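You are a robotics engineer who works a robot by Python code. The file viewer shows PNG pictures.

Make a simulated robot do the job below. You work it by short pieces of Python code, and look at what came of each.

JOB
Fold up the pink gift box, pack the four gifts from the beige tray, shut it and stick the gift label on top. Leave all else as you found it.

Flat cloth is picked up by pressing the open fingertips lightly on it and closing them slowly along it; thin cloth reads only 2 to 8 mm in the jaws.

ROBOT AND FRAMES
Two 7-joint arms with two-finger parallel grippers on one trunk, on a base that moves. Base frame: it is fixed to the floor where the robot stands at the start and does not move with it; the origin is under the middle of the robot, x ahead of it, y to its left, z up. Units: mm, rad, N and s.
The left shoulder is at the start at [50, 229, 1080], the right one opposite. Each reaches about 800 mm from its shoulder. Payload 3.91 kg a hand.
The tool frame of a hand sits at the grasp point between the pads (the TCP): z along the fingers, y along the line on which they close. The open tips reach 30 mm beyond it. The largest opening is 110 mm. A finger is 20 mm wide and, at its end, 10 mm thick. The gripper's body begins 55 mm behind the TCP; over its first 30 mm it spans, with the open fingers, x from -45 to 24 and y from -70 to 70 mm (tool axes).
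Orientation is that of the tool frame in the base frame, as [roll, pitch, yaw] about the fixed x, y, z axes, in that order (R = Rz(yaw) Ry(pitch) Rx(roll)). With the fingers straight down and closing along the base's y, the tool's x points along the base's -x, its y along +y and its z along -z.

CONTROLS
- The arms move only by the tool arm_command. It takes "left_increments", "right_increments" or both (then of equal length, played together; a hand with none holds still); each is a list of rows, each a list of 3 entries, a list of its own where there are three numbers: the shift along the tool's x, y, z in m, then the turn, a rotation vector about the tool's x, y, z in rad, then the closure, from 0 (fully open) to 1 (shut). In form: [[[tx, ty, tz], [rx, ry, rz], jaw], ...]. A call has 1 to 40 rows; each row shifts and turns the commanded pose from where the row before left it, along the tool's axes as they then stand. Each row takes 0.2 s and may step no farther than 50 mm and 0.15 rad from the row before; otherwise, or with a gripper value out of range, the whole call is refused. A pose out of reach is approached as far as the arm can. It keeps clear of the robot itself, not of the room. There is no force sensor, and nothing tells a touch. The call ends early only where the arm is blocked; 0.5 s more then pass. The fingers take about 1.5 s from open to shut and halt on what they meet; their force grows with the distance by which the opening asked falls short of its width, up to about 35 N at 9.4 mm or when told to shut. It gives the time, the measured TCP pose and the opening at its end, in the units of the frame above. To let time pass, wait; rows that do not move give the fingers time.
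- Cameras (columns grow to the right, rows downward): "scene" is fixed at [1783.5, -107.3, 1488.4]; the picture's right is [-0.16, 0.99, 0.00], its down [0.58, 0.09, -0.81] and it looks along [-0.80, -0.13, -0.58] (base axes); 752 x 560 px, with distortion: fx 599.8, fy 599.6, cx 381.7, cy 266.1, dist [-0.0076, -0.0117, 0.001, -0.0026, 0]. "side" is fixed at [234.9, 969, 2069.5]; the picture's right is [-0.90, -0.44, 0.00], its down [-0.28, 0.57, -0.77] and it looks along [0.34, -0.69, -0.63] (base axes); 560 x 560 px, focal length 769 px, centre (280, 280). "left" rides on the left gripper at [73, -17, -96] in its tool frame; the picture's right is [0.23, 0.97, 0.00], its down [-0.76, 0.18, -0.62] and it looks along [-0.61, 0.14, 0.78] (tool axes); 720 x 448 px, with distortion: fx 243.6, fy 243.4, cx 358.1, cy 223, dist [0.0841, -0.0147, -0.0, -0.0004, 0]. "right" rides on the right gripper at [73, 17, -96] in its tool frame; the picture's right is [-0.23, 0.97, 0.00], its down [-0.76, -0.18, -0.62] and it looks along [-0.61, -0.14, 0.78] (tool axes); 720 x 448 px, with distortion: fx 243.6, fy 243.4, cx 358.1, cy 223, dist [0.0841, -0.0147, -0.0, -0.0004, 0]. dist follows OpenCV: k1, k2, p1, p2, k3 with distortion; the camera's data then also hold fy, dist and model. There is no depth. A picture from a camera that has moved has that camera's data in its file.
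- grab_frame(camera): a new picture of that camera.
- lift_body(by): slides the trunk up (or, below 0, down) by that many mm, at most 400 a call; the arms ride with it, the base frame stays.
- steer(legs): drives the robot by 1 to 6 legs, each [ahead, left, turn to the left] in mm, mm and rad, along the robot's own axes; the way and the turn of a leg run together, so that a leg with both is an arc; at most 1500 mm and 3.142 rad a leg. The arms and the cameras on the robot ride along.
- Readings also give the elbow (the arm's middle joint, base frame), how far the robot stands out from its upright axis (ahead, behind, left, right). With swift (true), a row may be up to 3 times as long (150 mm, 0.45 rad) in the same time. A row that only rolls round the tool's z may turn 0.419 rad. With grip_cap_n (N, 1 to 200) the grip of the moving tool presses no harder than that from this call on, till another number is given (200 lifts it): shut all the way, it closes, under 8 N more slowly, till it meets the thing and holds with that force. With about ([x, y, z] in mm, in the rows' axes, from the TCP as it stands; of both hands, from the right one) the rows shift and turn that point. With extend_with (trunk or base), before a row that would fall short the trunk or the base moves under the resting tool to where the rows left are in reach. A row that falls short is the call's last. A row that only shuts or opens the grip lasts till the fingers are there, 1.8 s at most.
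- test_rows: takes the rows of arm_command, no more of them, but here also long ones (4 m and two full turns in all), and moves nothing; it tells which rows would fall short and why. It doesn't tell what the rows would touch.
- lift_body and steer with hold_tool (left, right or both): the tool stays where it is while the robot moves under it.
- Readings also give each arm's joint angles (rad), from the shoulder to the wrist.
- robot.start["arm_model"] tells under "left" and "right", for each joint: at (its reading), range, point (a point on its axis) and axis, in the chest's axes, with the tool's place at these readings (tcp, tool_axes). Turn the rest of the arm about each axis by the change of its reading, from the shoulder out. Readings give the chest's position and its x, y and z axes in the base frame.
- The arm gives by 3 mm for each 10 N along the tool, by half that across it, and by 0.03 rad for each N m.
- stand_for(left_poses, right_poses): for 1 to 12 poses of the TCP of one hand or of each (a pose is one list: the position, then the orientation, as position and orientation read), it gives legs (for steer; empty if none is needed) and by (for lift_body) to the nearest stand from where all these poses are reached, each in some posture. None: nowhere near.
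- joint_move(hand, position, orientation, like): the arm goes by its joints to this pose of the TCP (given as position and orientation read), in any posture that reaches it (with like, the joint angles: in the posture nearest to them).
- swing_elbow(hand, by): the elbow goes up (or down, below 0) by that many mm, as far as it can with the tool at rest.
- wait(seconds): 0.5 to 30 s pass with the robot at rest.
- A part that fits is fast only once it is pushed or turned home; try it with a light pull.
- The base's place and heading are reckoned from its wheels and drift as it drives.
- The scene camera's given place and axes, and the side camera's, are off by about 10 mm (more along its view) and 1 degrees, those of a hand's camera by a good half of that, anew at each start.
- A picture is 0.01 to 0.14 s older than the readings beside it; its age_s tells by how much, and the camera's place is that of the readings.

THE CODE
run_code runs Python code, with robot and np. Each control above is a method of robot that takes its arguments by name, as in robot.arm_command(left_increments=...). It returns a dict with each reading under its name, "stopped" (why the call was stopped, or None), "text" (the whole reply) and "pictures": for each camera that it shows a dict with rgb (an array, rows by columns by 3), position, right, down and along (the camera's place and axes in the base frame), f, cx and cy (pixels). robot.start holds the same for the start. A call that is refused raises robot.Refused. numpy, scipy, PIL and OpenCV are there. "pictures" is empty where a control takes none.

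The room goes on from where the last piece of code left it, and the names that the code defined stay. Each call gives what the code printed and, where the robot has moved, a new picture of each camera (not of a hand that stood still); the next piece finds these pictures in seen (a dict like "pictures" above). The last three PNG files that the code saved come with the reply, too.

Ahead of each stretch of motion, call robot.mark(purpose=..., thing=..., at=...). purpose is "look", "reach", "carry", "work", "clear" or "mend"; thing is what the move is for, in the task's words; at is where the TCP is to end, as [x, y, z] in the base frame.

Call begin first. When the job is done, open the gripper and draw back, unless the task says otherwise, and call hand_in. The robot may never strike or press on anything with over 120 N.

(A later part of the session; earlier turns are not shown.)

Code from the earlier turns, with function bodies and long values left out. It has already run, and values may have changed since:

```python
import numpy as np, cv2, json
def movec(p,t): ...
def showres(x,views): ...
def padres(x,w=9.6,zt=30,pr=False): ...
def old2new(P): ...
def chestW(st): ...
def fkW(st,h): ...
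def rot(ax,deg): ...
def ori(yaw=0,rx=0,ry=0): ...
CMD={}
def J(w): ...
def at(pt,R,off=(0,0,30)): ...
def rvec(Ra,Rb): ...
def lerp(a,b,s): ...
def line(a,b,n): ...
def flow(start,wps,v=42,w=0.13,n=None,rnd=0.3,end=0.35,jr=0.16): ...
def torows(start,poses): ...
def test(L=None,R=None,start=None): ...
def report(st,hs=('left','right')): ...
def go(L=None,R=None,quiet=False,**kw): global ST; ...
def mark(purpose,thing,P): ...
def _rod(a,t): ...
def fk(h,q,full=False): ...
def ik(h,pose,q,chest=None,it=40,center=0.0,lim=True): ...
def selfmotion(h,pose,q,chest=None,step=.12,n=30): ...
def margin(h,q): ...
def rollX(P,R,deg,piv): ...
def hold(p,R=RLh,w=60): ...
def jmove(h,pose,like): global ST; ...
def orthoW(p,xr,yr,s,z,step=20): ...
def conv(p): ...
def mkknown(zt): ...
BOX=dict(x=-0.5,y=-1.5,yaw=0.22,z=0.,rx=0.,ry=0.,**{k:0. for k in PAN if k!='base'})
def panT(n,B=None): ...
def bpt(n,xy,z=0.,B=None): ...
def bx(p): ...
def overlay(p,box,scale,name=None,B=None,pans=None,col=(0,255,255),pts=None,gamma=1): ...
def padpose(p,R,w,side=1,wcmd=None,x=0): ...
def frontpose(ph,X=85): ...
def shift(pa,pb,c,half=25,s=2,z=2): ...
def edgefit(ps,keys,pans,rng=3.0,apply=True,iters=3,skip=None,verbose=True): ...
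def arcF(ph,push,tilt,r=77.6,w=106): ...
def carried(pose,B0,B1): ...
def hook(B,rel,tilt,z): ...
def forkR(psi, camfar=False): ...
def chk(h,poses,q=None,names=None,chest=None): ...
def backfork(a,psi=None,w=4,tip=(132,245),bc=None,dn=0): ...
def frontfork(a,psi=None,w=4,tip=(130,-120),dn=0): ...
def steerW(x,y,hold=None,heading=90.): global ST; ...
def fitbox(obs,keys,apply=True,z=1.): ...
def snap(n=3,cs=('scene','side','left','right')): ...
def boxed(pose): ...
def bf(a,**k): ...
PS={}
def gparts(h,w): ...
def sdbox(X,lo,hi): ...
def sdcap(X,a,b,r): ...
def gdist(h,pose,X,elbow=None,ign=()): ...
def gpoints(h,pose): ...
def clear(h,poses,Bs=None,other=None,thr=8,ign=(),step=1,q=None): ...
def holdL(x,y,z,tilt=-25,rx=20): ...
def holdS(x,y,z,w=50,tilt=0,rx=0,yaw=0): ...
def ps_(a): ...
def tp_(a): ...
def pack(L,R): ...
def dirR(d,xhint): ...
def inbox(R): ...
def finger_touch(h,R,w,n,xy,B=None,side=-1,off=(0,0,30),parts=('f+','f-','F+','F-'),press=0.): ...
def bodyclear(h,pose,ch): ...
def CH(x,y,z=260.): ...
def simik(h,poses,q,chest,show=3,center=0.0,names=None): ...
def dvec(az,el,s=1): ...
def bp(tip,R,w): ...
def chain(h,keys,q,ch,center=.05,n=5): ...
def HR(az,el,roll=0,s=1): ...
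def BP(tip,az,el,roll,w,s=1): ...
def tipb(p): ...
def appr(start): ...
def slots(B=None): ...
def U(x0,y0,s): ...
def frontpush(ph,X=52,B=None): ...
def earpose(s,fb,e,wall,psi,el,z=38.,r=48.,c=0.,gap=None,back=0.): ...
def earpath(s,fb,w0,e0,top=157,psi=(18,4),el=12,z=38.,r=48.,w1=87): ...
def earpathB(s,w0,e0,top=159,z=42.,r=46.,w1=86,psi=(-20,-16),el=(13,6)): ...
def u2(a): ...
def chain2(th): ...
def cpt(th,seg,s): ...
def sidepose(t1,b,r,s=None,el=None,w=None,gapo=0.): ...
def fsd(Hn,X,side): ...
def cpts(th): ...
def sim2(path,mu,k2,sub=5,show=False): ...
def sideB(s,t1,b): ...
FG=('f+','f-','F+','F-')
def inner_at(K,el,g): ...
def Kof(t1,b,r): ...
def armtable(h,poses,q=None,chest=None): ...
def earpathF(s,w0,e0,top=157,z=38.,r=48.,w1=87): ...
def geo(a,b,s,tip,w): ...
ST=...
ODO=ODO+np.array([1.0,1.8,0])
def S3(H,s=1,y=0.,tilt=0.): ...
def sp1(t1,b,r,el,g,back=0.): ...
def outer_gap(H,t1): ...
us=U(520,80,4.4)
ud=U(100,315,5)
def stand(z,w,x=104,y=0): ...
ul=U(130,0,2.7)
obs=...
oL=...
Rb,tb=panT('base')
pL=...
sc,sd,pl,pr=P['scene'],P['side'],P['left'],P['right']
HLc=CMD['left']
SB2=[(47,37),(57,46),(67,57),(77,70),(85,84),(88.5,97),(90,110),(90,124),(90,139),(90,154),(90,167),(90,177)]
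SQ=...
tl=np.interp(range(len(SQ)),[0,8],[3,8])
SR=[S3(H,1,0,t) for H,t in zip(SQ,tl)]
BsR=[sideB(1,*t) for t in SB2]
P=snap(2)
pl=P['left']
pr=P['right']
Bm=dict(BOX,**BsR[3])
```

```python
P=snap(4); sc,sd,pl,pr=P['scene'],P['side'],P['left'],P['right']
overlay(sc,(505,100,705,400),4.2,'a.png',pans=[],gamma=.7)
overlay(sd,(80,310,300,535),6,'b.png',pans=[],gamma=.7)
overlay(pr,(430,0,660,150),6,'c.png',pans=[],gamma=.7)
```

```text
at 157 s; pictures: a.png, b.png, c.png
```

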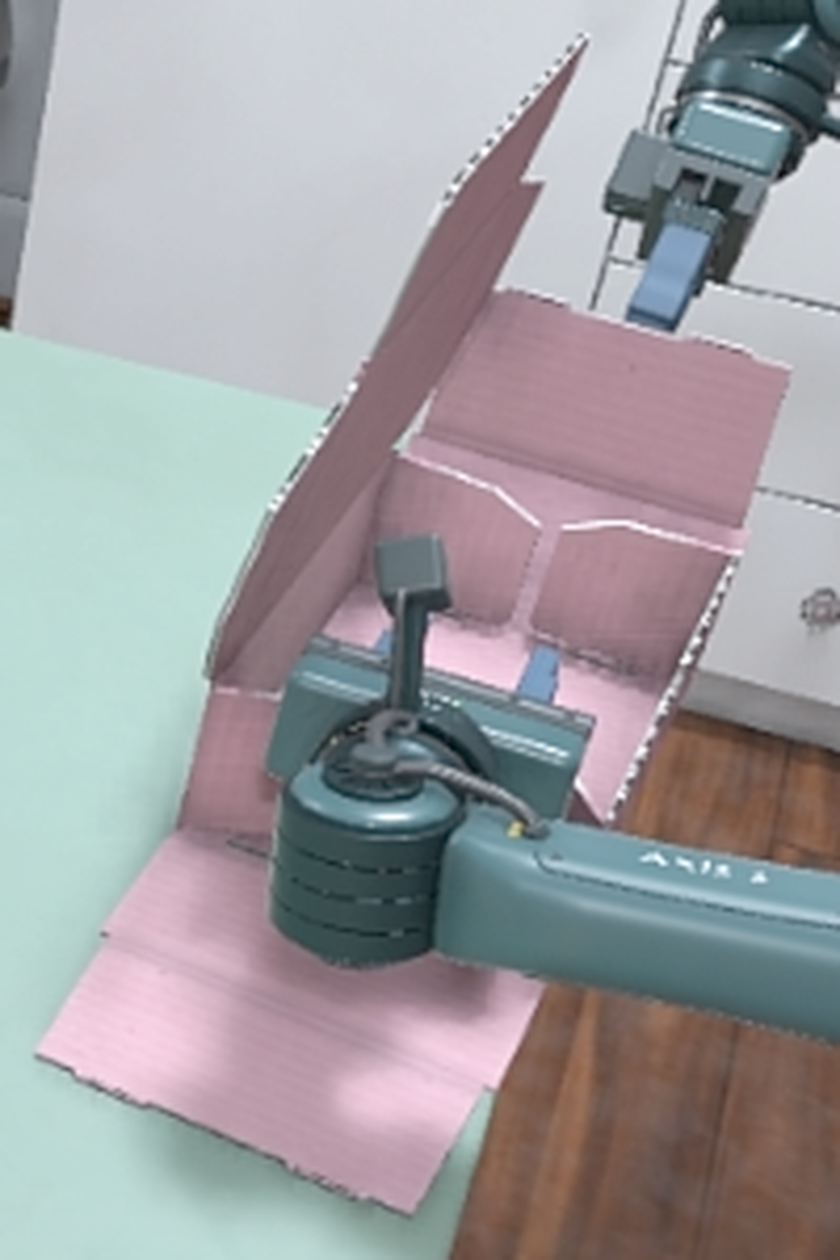

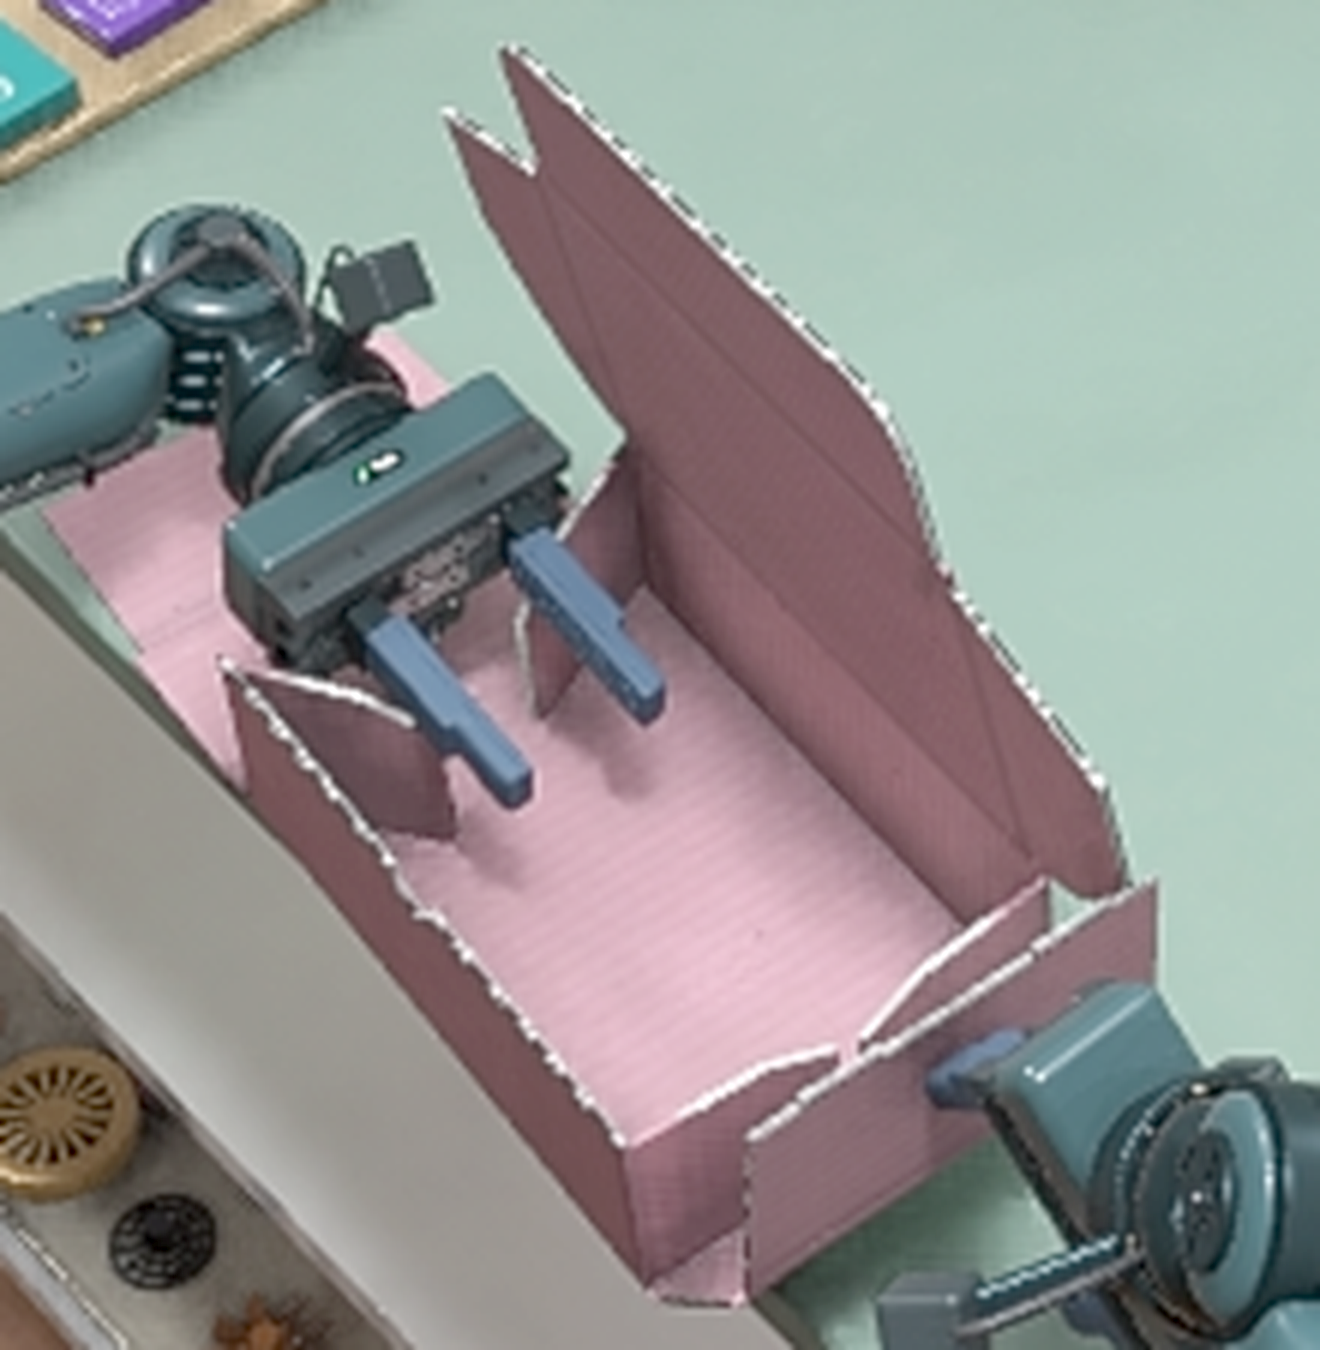

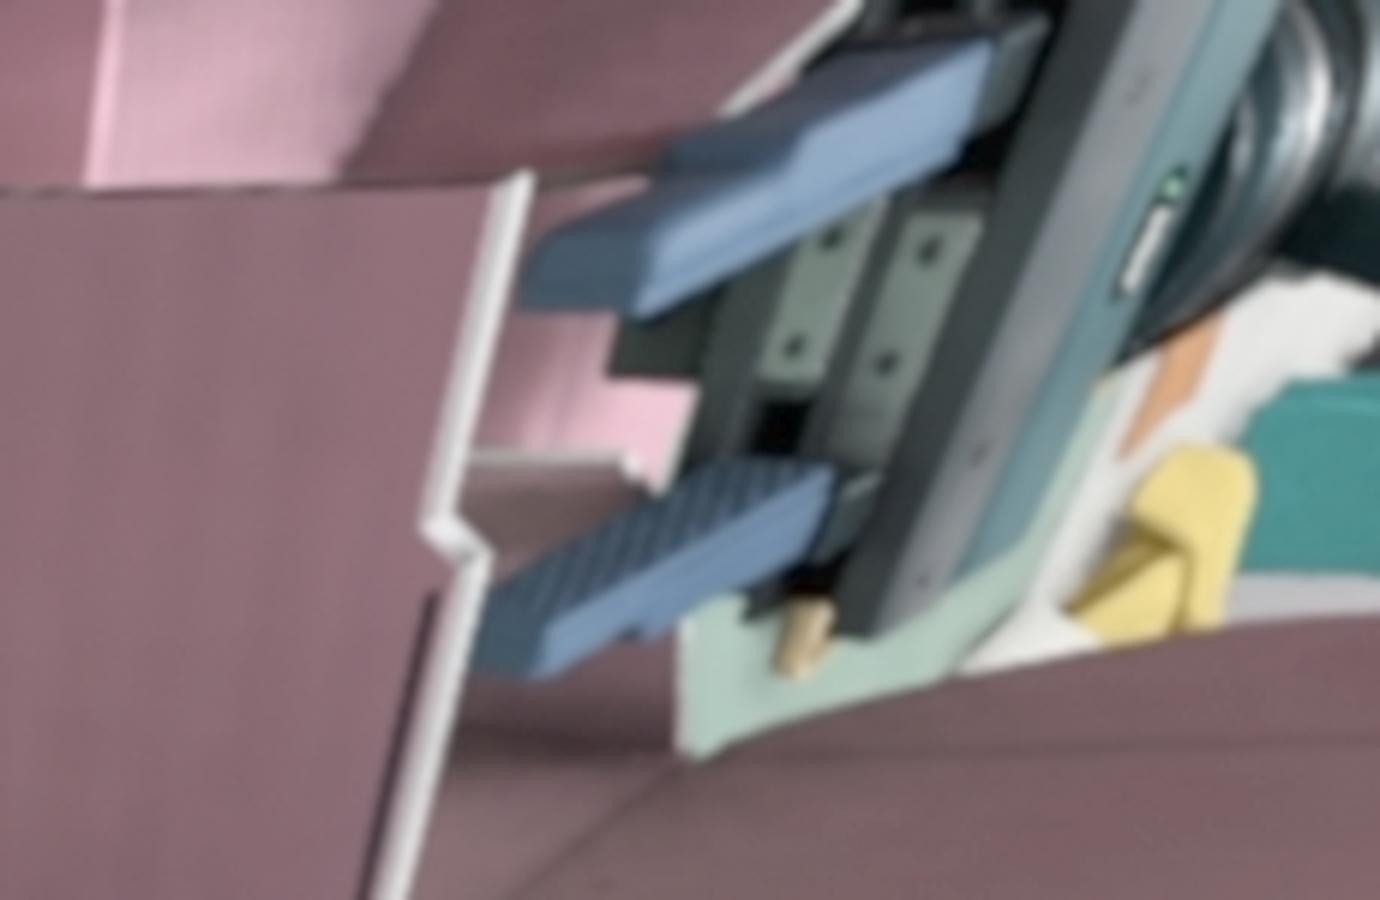

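```python
us=U(505,100,4.2); ud=U(80,310,6); ul=U(130,0,2.7)
BOX.update(x=150.,y=-284.,eFL=135.,eBL=125.,oR=57.,iR=38.)
obs=[(sc,'iL',(-283.9,72.6),us(37,1054)),(sc,'iL',(-283.9,-72.6),us(414,1214)),(sc,'oL',(-201.4,80.2),us(101,935)),(sc,'oL',(-201.4,-80.2),us(499,1090)),(sc,'base',(-116.6,57),us(228,841)),(sd,'iL',(-283.9,-72.6),ud(44,512)),(sd,'base',(122,-79),ud(645,1294)),(sd,'base',(-122,-79),ud(244,792)),
(sd,'F',(120,-156.6),ud(623,1140)),(sd,'F',(-120,-156.6),ud(224,661)),(sc,'F',(120,-156.6),us(738,553)),(sd,'B',(120,157),ud(1050,878)),(sd,'B',(-120,157),ud(630,436)),(sc,'B',(-120,157),us(210,685)),
(sc,'iR',(283.9,-72.6),us(791,371)),(sd,'iR',(283.9,72.6),ud(1157,880)),(sd,'iR',(283.9,-72.6),ud(752,1137)),(sd,'oR',(201.4,-80.2),ud(738,1303)),(sc,'oR',(201.4,-80.2),us(750,532)),(sc,'oR',(201.4,80.2),us(411,432)),
(sc,'dR',(180.5,279.9),us(545,183)),(sd,'dL',(-180.5,279.9),ud(446,112)),(sc,'tuck',(92,382),us(583,36)),
(sd,'eFL',(-193,-83),ud(456,840)),(sd,'eBL',(-193,83),ud(540,718)),(sd,'eBL',(-194.5,138.9),ud(519,624)),(sd,'eFR',(194.5,-138.9),ud(836,1053)),(sd,'eBR',(194.5,138.9),ud(862,1037)),
(pl,'eBR',(170,151),ul(546,200)),(pl,'eFR',(170,-151),ul(719,246)),(pl,'base',(116.6,57),ul(442,375)),(pl,'base',(116.6,-57),ul(713,450))]
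fitbox(obs,['x','y','yaw','F','B','lid','oR','iR','eFL','eBL','eFR','eBR','ry','z'],z=0.5,apply=False)
fitbox(obs,['x','y','yaw','F','B','lid','oR','iR','eFL','eBL','eFR','eBR'],z=0.5)
Rb,tb=panT('base')
for n,sg in(('eFL',-1),('eBL',1)):
    for xy in((-170,151*sg),(-194.5,138.9*sg)): print(n,(Rb.T@(bpt(n,xy,0)-tb)).round(1))
print(tipb(CMD['left']),tipb(CMD['right']))
clear('left',[CMD['left']],thr=10); clear('right',[CMD['right']],thr=10)
overlay(sd,(80,310,300,535),6,'b.png',gamma=.7)
```

```text
{'x': 134.1, 'y': -280.6, 'yaw': -4.8, 'F': 87.8, 'B': 90.3, 'lid': 9.8, 'oR': 48.0, 'iR': 30.0, 'eFL': 143.4, 'eBL': 116.0, 'eFR': 86.8, 'eBR': 88.1, 'ry': 0.1, 'z': -0.8} res [-0.2, 0.2, -0.6, 0.4, -0.1, -0.9, -0.6, 0.0, 0.1, 0.8, -0.5, -0.2, 1.4, -0.0, 1.4, 1.2, 0.3, 1.0, -0.7, -0.6, 0.5, -0.5, 0.2, -0.8, -0.4, -0.5, 0.5, -0.4, -0.4, -0.5, -0.1, -0.5, 0.2, 0.2, -0.2, 0.4, -0.1, 0.0, 0.1, 0.2, -1.7, -0.8, 0.0, -0.4, 1.3, -0.3, 0.1, 0.1, -0.4, 1.0, 0.3, -0.7, 0.6, -0.4, 0.3, -0.2, 0.3, 0.2, -0.1, 0.0, 1.9, 1.1, 0.3, 0.2]
{'x': 133.9, 'y': -280.6, 'yaw': -4.8, 'F': 88.0, 'B': 90.5, 'lid': 9.5, 'oR': 47.4, 'iR': 30.8, 'eFL': 143.6, 'eBL': 116.2, 'eFR': 87.0, 'eBR': 88.1} res [-0.3, 0.2, -0.7, 0.5, -0.1, -0.9, -0.6, 0.0, 0.1, 0.8, -0.6, -0.3, 1.3, -0.3, 1.3, 1.1, 0.3, 0.6, -0.7, -0.9, 0.4, -0.8, -0.0, -1.0, -0.6, -0.6, 0.6, -0.5, -0.3, -0.6, -0.1, -0.5, 0.2, 0.2, -0.1, 0.5, -0.0, -0.1, 0.2, 0.1, -1.5, -1.0, -0.2, -0.6, 1.4, -0.5, 0.0, 0.0, -0.3, 0.9, 0.3, -0.8, 0.5, -0.8, 0.1, -0.3, 0.7, -0.1, -0.2, -0.4, 1.9, 0.7, 0.5, -0.2]
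eFL [-78.8 -51.6  73. ]
eFL [-59.1 -36.7  61.4]
eBL [-97.2  33.1  71.6]
eBL [-86.4  11.2  59.3]
[-19.   -3.8  70. ] [208.2  -0.1  87.3]
left clearance: 0: eFL/F+:-1 eBL/F-:-0 | q [1.11, 0.72, -1.15, 0.81, -0.47, 1.54, -1.72] [ -96. -571.  158.]
right clearance: 0: iR/f+:-5 | q [1.23, 0.51, -1.08, 1.48, 1.61, -1.24, 0.88] [ 690. -528.  176.]
at 157 s; pictures: b.png
```

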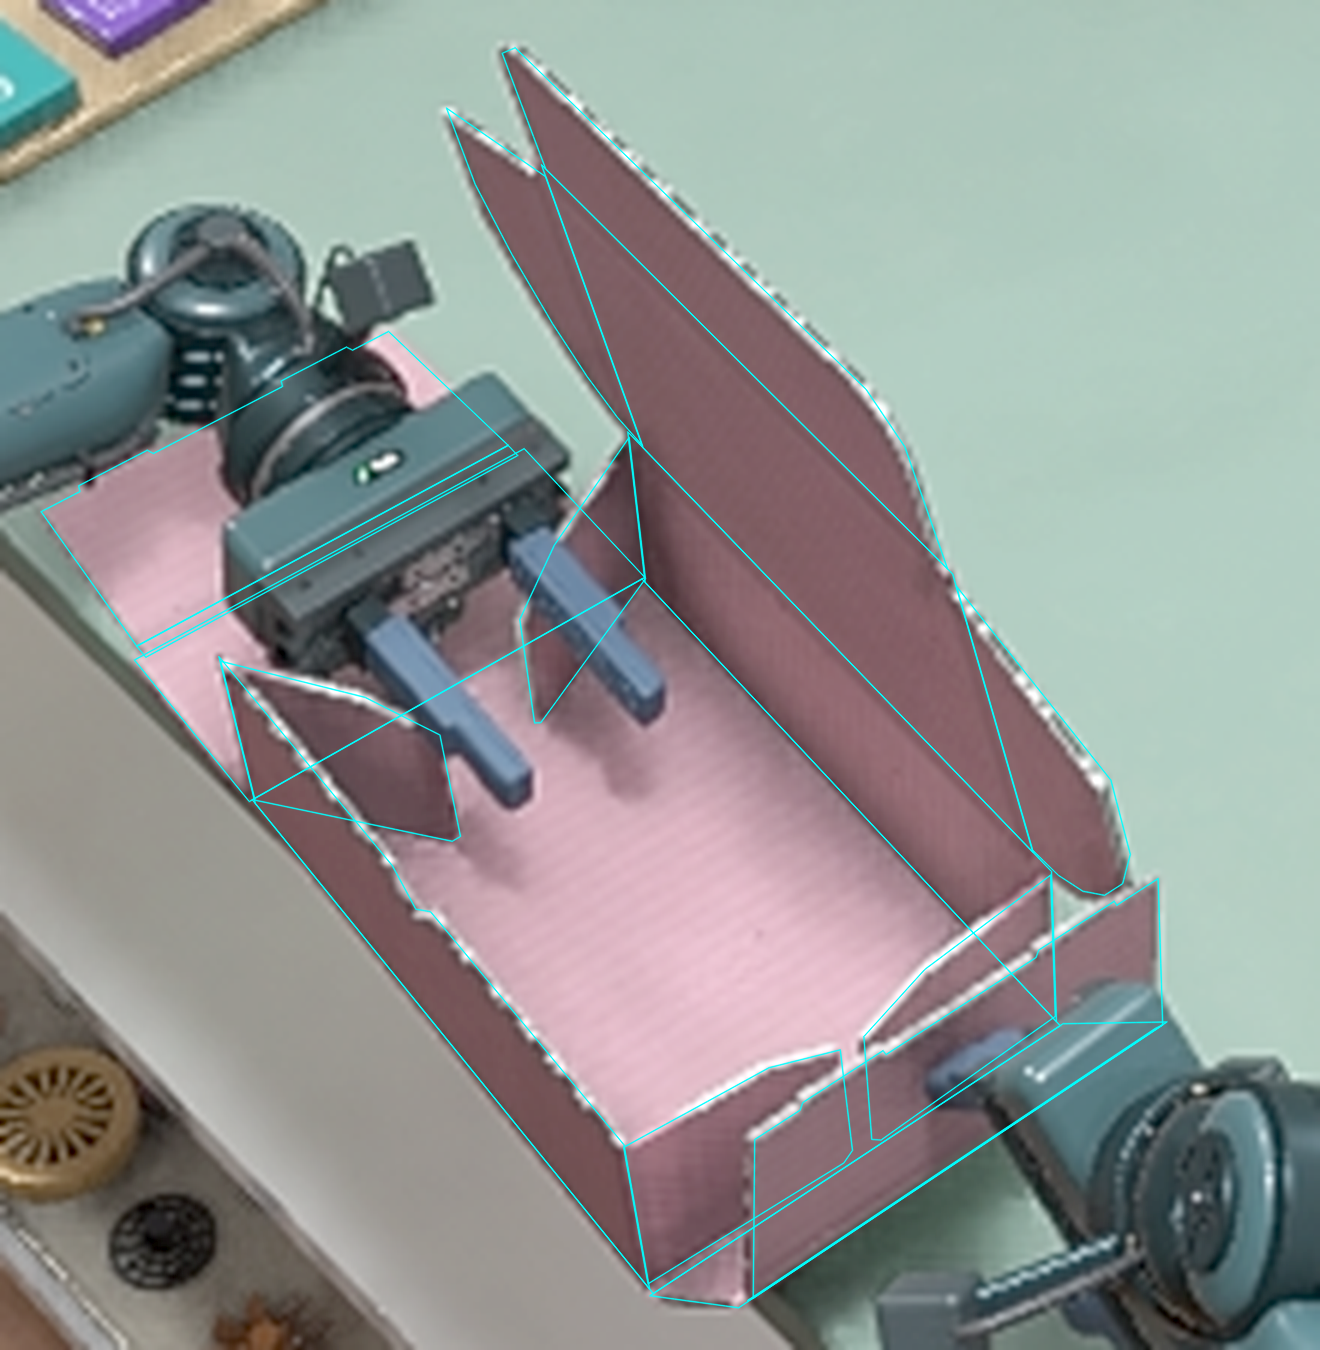

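```python
from scipy.spatial import cKDTree
def pdist(a,b,B):
    Ra,ta=panT(a,B); Rb_,tb_=panT(b,B); return round(cKDTree(PS[a]@Ra.T+ta).query(PS[b]@Rb_.T+tb_)[0].min(),1)
for Bw in (90.7,86,84,82):
    print(Bw,[(t,pdist('iR','dR',dict(BOX,B=Bw,lid=10.,**sideB(1,*t))),) for t in ((47,38),(50,40),(53,42),(57,46),(67,57),(77,70))])
ch=CH(30,-670)
def chainq(h,poses,q,ch,n=4):
    for p0,p1 in zip(poses[:-1],poses[1:]):
        for p in line(p0,p1,n): q,e,el=ik(h,p,q,ch,it=15)
        print('  ',np.round(q,2).tolist(),'e',round(e),'m',round(margin(h,q),2),el.round(),'body',bodyclear(h,p1,ch))
    return q
qs={}
for h in('left','right'):
    q=np.array(ST[h+'_joint angles']); c_=chestW(ST)[0]
    for s in np.linspace(0,1,12): q,e,el=ik(h,CMD[h],q,(c_+(ch[0]-c_)*s,ch[1]),it=10)
    qs[h]=q; print(h,np.round(q,2).tolist(),e,el.round())
SR=[S3(H,1,0,t) for H,t in zip(SQ,tl)]
chainq('right',[CMD['right'],SR[0],SR[4],SR[8],SR[-1]],qs['right'],ch)
chainq('left',[CMD['left'],stand(95,100),stand(70,42),S3([273,10,30,2],-1),S3([150,82,15,62],-1),S3(SQ[5],-1,0,5),S3(SQ[-1],-1,0,8)],qs['left'],ch)
```

```text
90.7 [((47, 38), np.float64(10.5)), ((50, 40), np.float64(0.6)), ((53, 42), np.float64(1.7)), ((57, 46), np.float64(2.2)), ((67, 57), np.float64(0.9)), ((77, 70), np.float64(1.1))]
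86 [((47, 38), np.float64(11.3)), ((50, 40), np.float64(3.6)), ((53, 42), np.float64(3.8)), ((57, 46), np.float64(4.6)), ((67, 57), np.float64(5.1)), ((77, 70), np.float64(7.0))]
84 [((47, 38), np.float64(13.7)), ((50, 40), np.float64(8.6)), ((53, 42), np.float64(8.8)), ((57, 46), np.float64(9.1)), ((67, 57), np.float64(9.8)), ((77, 70), np.float64(10.0))]
82 [((47, 38), np.float64(17.3)), ((50, 40), np.float64(13.6)), ((53, 42), np.float64(13.4)), ((57, 46), np.float64(13.2)), ((67, 57), np.float64(13.0)), ((77, 70), np.float64(12.9))]
left [1.02, 0.66, -1.41, 1.89, -0.75, 0.42, -1.33] 0.00408020229064299 [-375. -401.  129.]
right [0.81, 1.62, -0.86, 1.96, 2.25, -1.2, 0.24] 0.007962291537914517 [ 569. -610.  269.]
   [0.79, 1.63, -0.9, 1.89, 2.4, -1.19, 0.12] e 0 m 0.46 [ 569. -612.  270.] body 282
   [0.88, 1.36, -0.86, 2.16, 1.87, -1.15, 0.74] e 0 m 0.35 [ 559. -549.  218.] body 194
   [1.06, 1.06, -1.02, 2.26, 1.37, -1.6, 1.18] e 0 m 0.26 [ 520. -469.  187.] body 155
   [1.08, 1.01, -1.1, 2.25, 1.27, -1.72, 1.22] e 0 m 0.26 [ 511. -456.  183.] body 155
   [0.98, 0.88, -1.27, 1.92, -0.62, 0.64, -1.41] e 0 m 0.59 [-427. -442.  147.] body 192
   [0.92, 0.86, -1.27, 1.88, -0.62, 0.65, -1.48] e 0 m 0.63 [-423. -445.  135.] body 210
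   [0.75, 1.1, -0.97, 1.74, -0.9, 1.12, -2.98] e 0 m 0.02 [-468. -506.  155.] body 234
   [0.78, 0.9, -0.96, 1.89, -0.86, 0.9, -2.81] e 0 m 0.19 [-433. -469.  123.] body 192
   [1.37, 0.63, -1.39, 2.01, -1.59, 1.14, -1.92] e 0 m 0.51 [-367. -364.  212.] body 130
   [1.54, 0.34, -1.61, 1.91, -1.75, 1.52, -1.65] e 0 m 0.49 [-285. -322.  251.] body 120
at 157 s; pictures: none, as the robot has not moved
```

```python
mark('mend','pink gift box: step over to where it has slid',CMD['left'][0])
steerW(35,-685,hold='both'); report(ST)
P=snap(3); sc,sd,pl,pr=P['scene'],P['side'],P['left'],P['right']
overlay(pl,(130,0,640,300),2.7,'a.png',pans=['F','eFL','base','B','eBL','eFR','eBR'],pts=slots())
overlay(sd,(80,310,300,535),6,'b.png',gamma=.7)
overlay(pr,(180,0,660,320),2.8,'c.png',pans=['oR','iR','F','eFL','eBL'])
```

```text
[158.8722079027873, 289.6852264361223, 0.0006219523344670463] chest axes: [[-0.325, -0.9457, 0.0002], [0.9457, -0.325, -0.0003], [0.0004, 0.0001, 1.0]] None
left ride [-201.6 -128.3   77.9] read [  88.4 -285.7   75.5] fk [  88.6 -284.8   76.7]
right ride [  74.3 -147.   113.2] read [ 366.2 -306.6  111.9] fk [ 366.8 -306.   111.9]
chest [  39.3 -689.8  262.1] 90.10389096897917
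left tcp [  88.4 -285.7   75.5] err [-0.1 -0.5 -0.6] fk-err [0.1 0.5 0.6] rot [-0. -0. -0.] w 42.3 q [1.02, 0.66, -1.39, 1.83, -0.72, 0.46, -1.36] elb [-365. -421.  129.]
right tcp [ 366.2 -306.6  111.9] err [-0.3 -0.3 -0. ] fk-err [0.3 0.3 0. ] rot [0. 0. 0.] w 65.1 q [0.79, 1.55, -0.8, 1.91, 2.2, -1.23, 0.28] elb [ 581. -614.  256.]
t 164.5 chest [  39.3 -689.8  262.1] stopped None
at 164 s; pictures: scene, right, left, side, a.png, b.png, c.png
```

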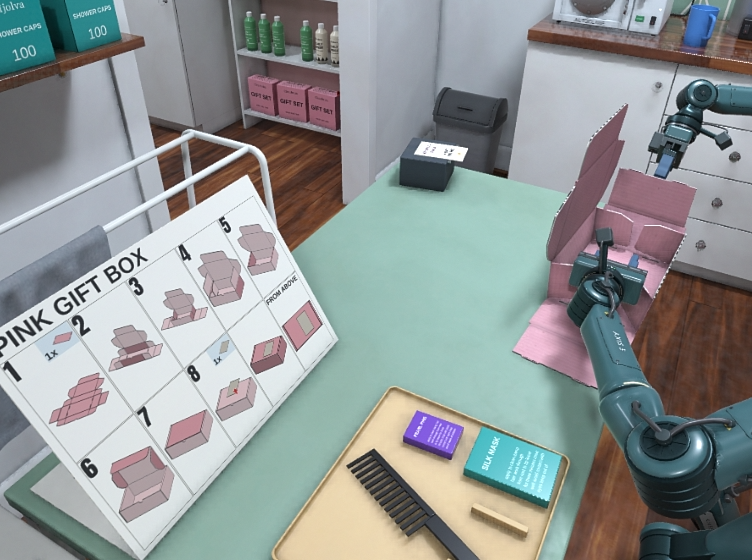

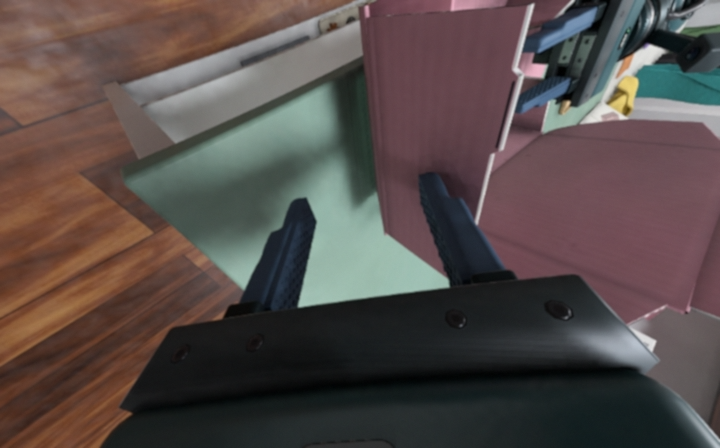

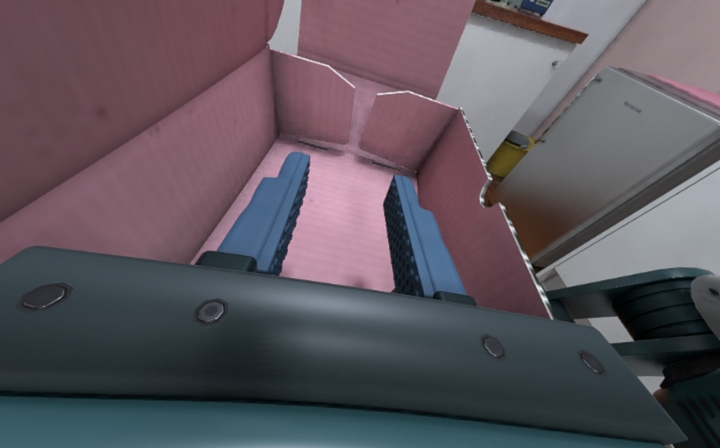

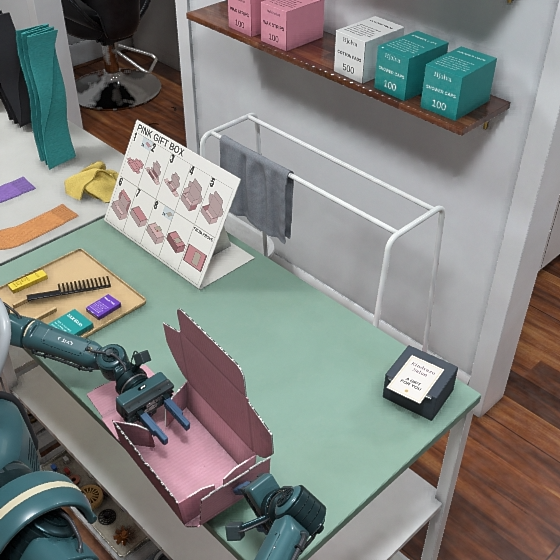

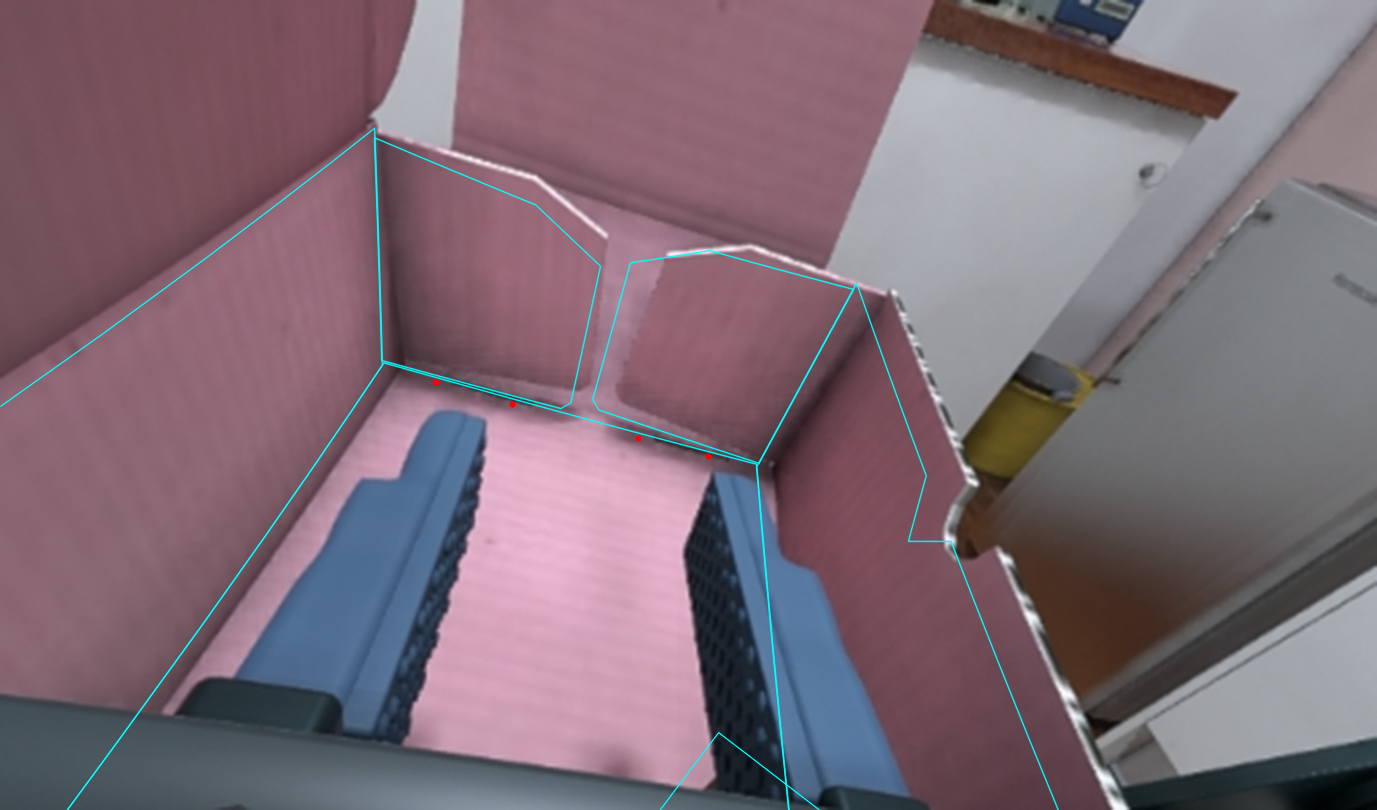

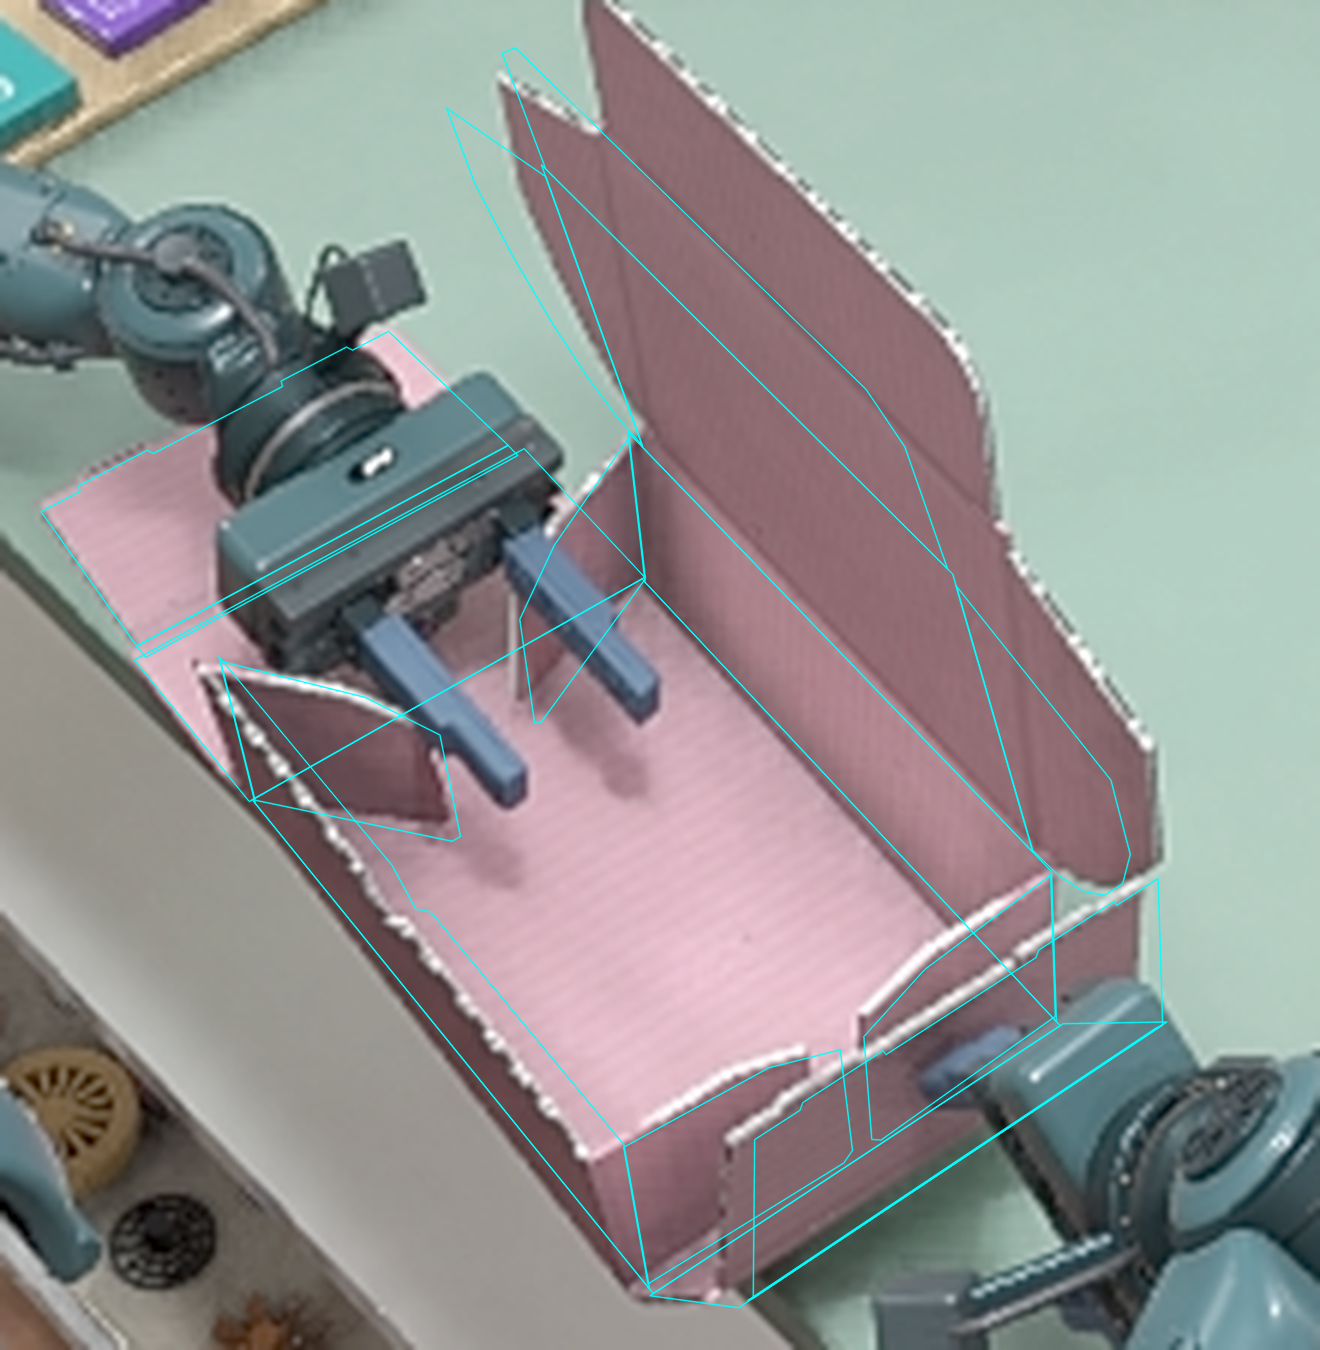

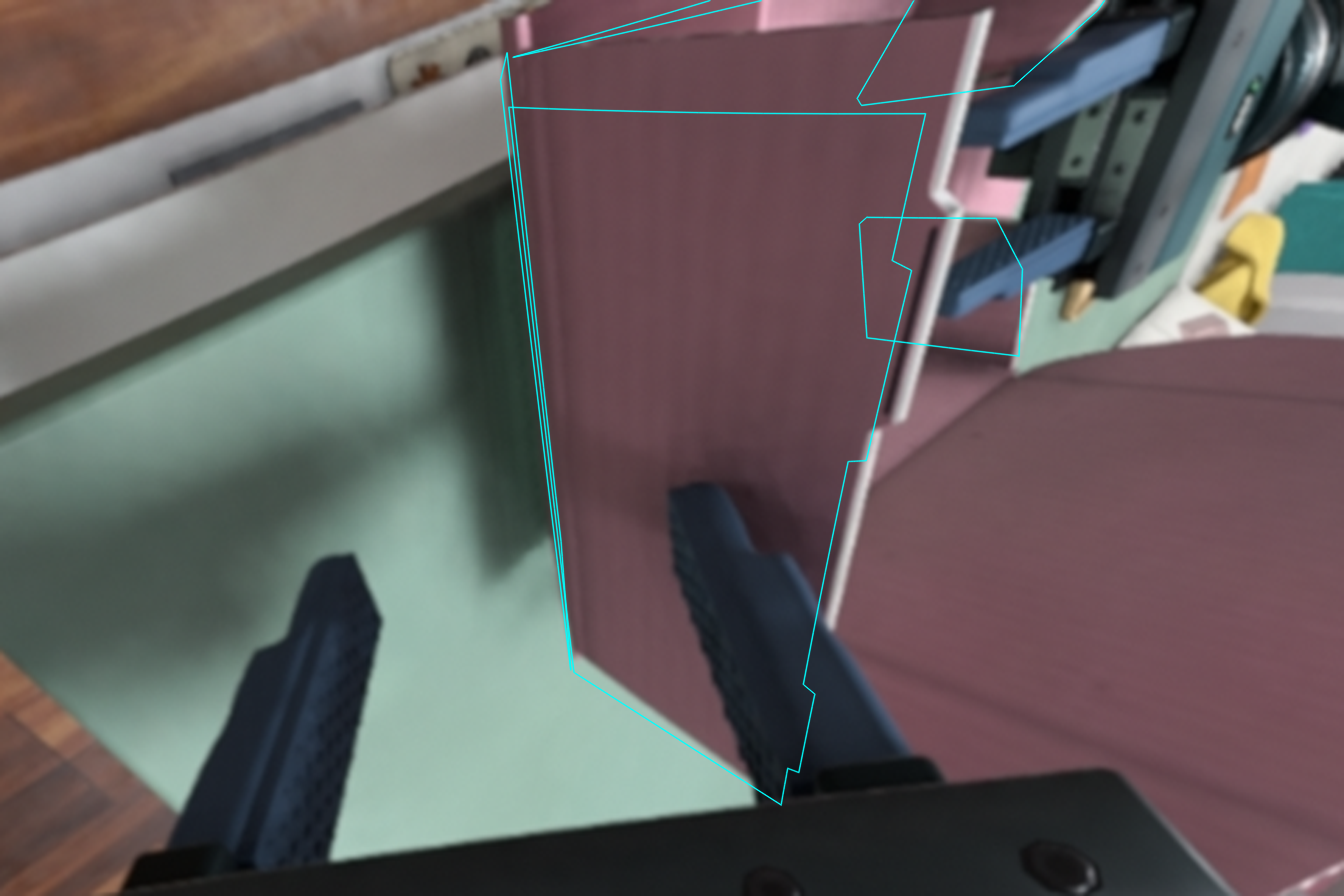

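```python
ODO=ODO+np.array([4.5,-3.5,0]); BOX.update(x=137.,y=-285.,yaw=-5.3,F=82.,B=84.)
print(tipb(CMD['left']))
a_=CMD['left']
pL=[stand(74,46,28,-2),stand(82,58,46,-1),stand(91,72,68),stand(98,86,90),stand(101,98,104),stand(102,100,108)]
test(pL,None)
mark('mend','pink gift box: get back over the left ears after the box slid',pL[-1][0])
go(pL,None)
BOX.update(F=74.,B=75.,eFL=89.,eBL=89.)
P=snap(4); sc,sd,pl,pr=P['scene'],P['side'],P['left'],P['right']
overlay(pl,(130,0,640,300),2.7,'a.png',pans=['F','eFL','base','B','eBL','eFR','eBR'],pts=slots())
overlay(sd,(80,300,300,535),6,'b.png',gamma=.7,pts=slots())
overlay(sc,(505,90,715,400),4.2,'c.png',gamma=.7,pts=slots())
```

```text
[-18.7  -2.8  70.7]
TEST 6 rows: every row is in reach
NOTE [] {"left joints allow a turn about the tool's z of": [1.92, -5.411]}
left tcp [  -0.4 -273.2  107.5] err [-0.3  0.1  0.1] fk-err [-0.5  0.1  0.5] rot [-0.   0.  -0.2] w 99.9 q [0.99, 0.87, -1.24, 1.85, -0.6, 0.72, -1.41] elb [-416. -459.  152.]
t 166.0 chest [  39.6 -689.7  262.1] stopped None
at 166 s; pictures: scene, left, side, a.png, b.png, c.png
```

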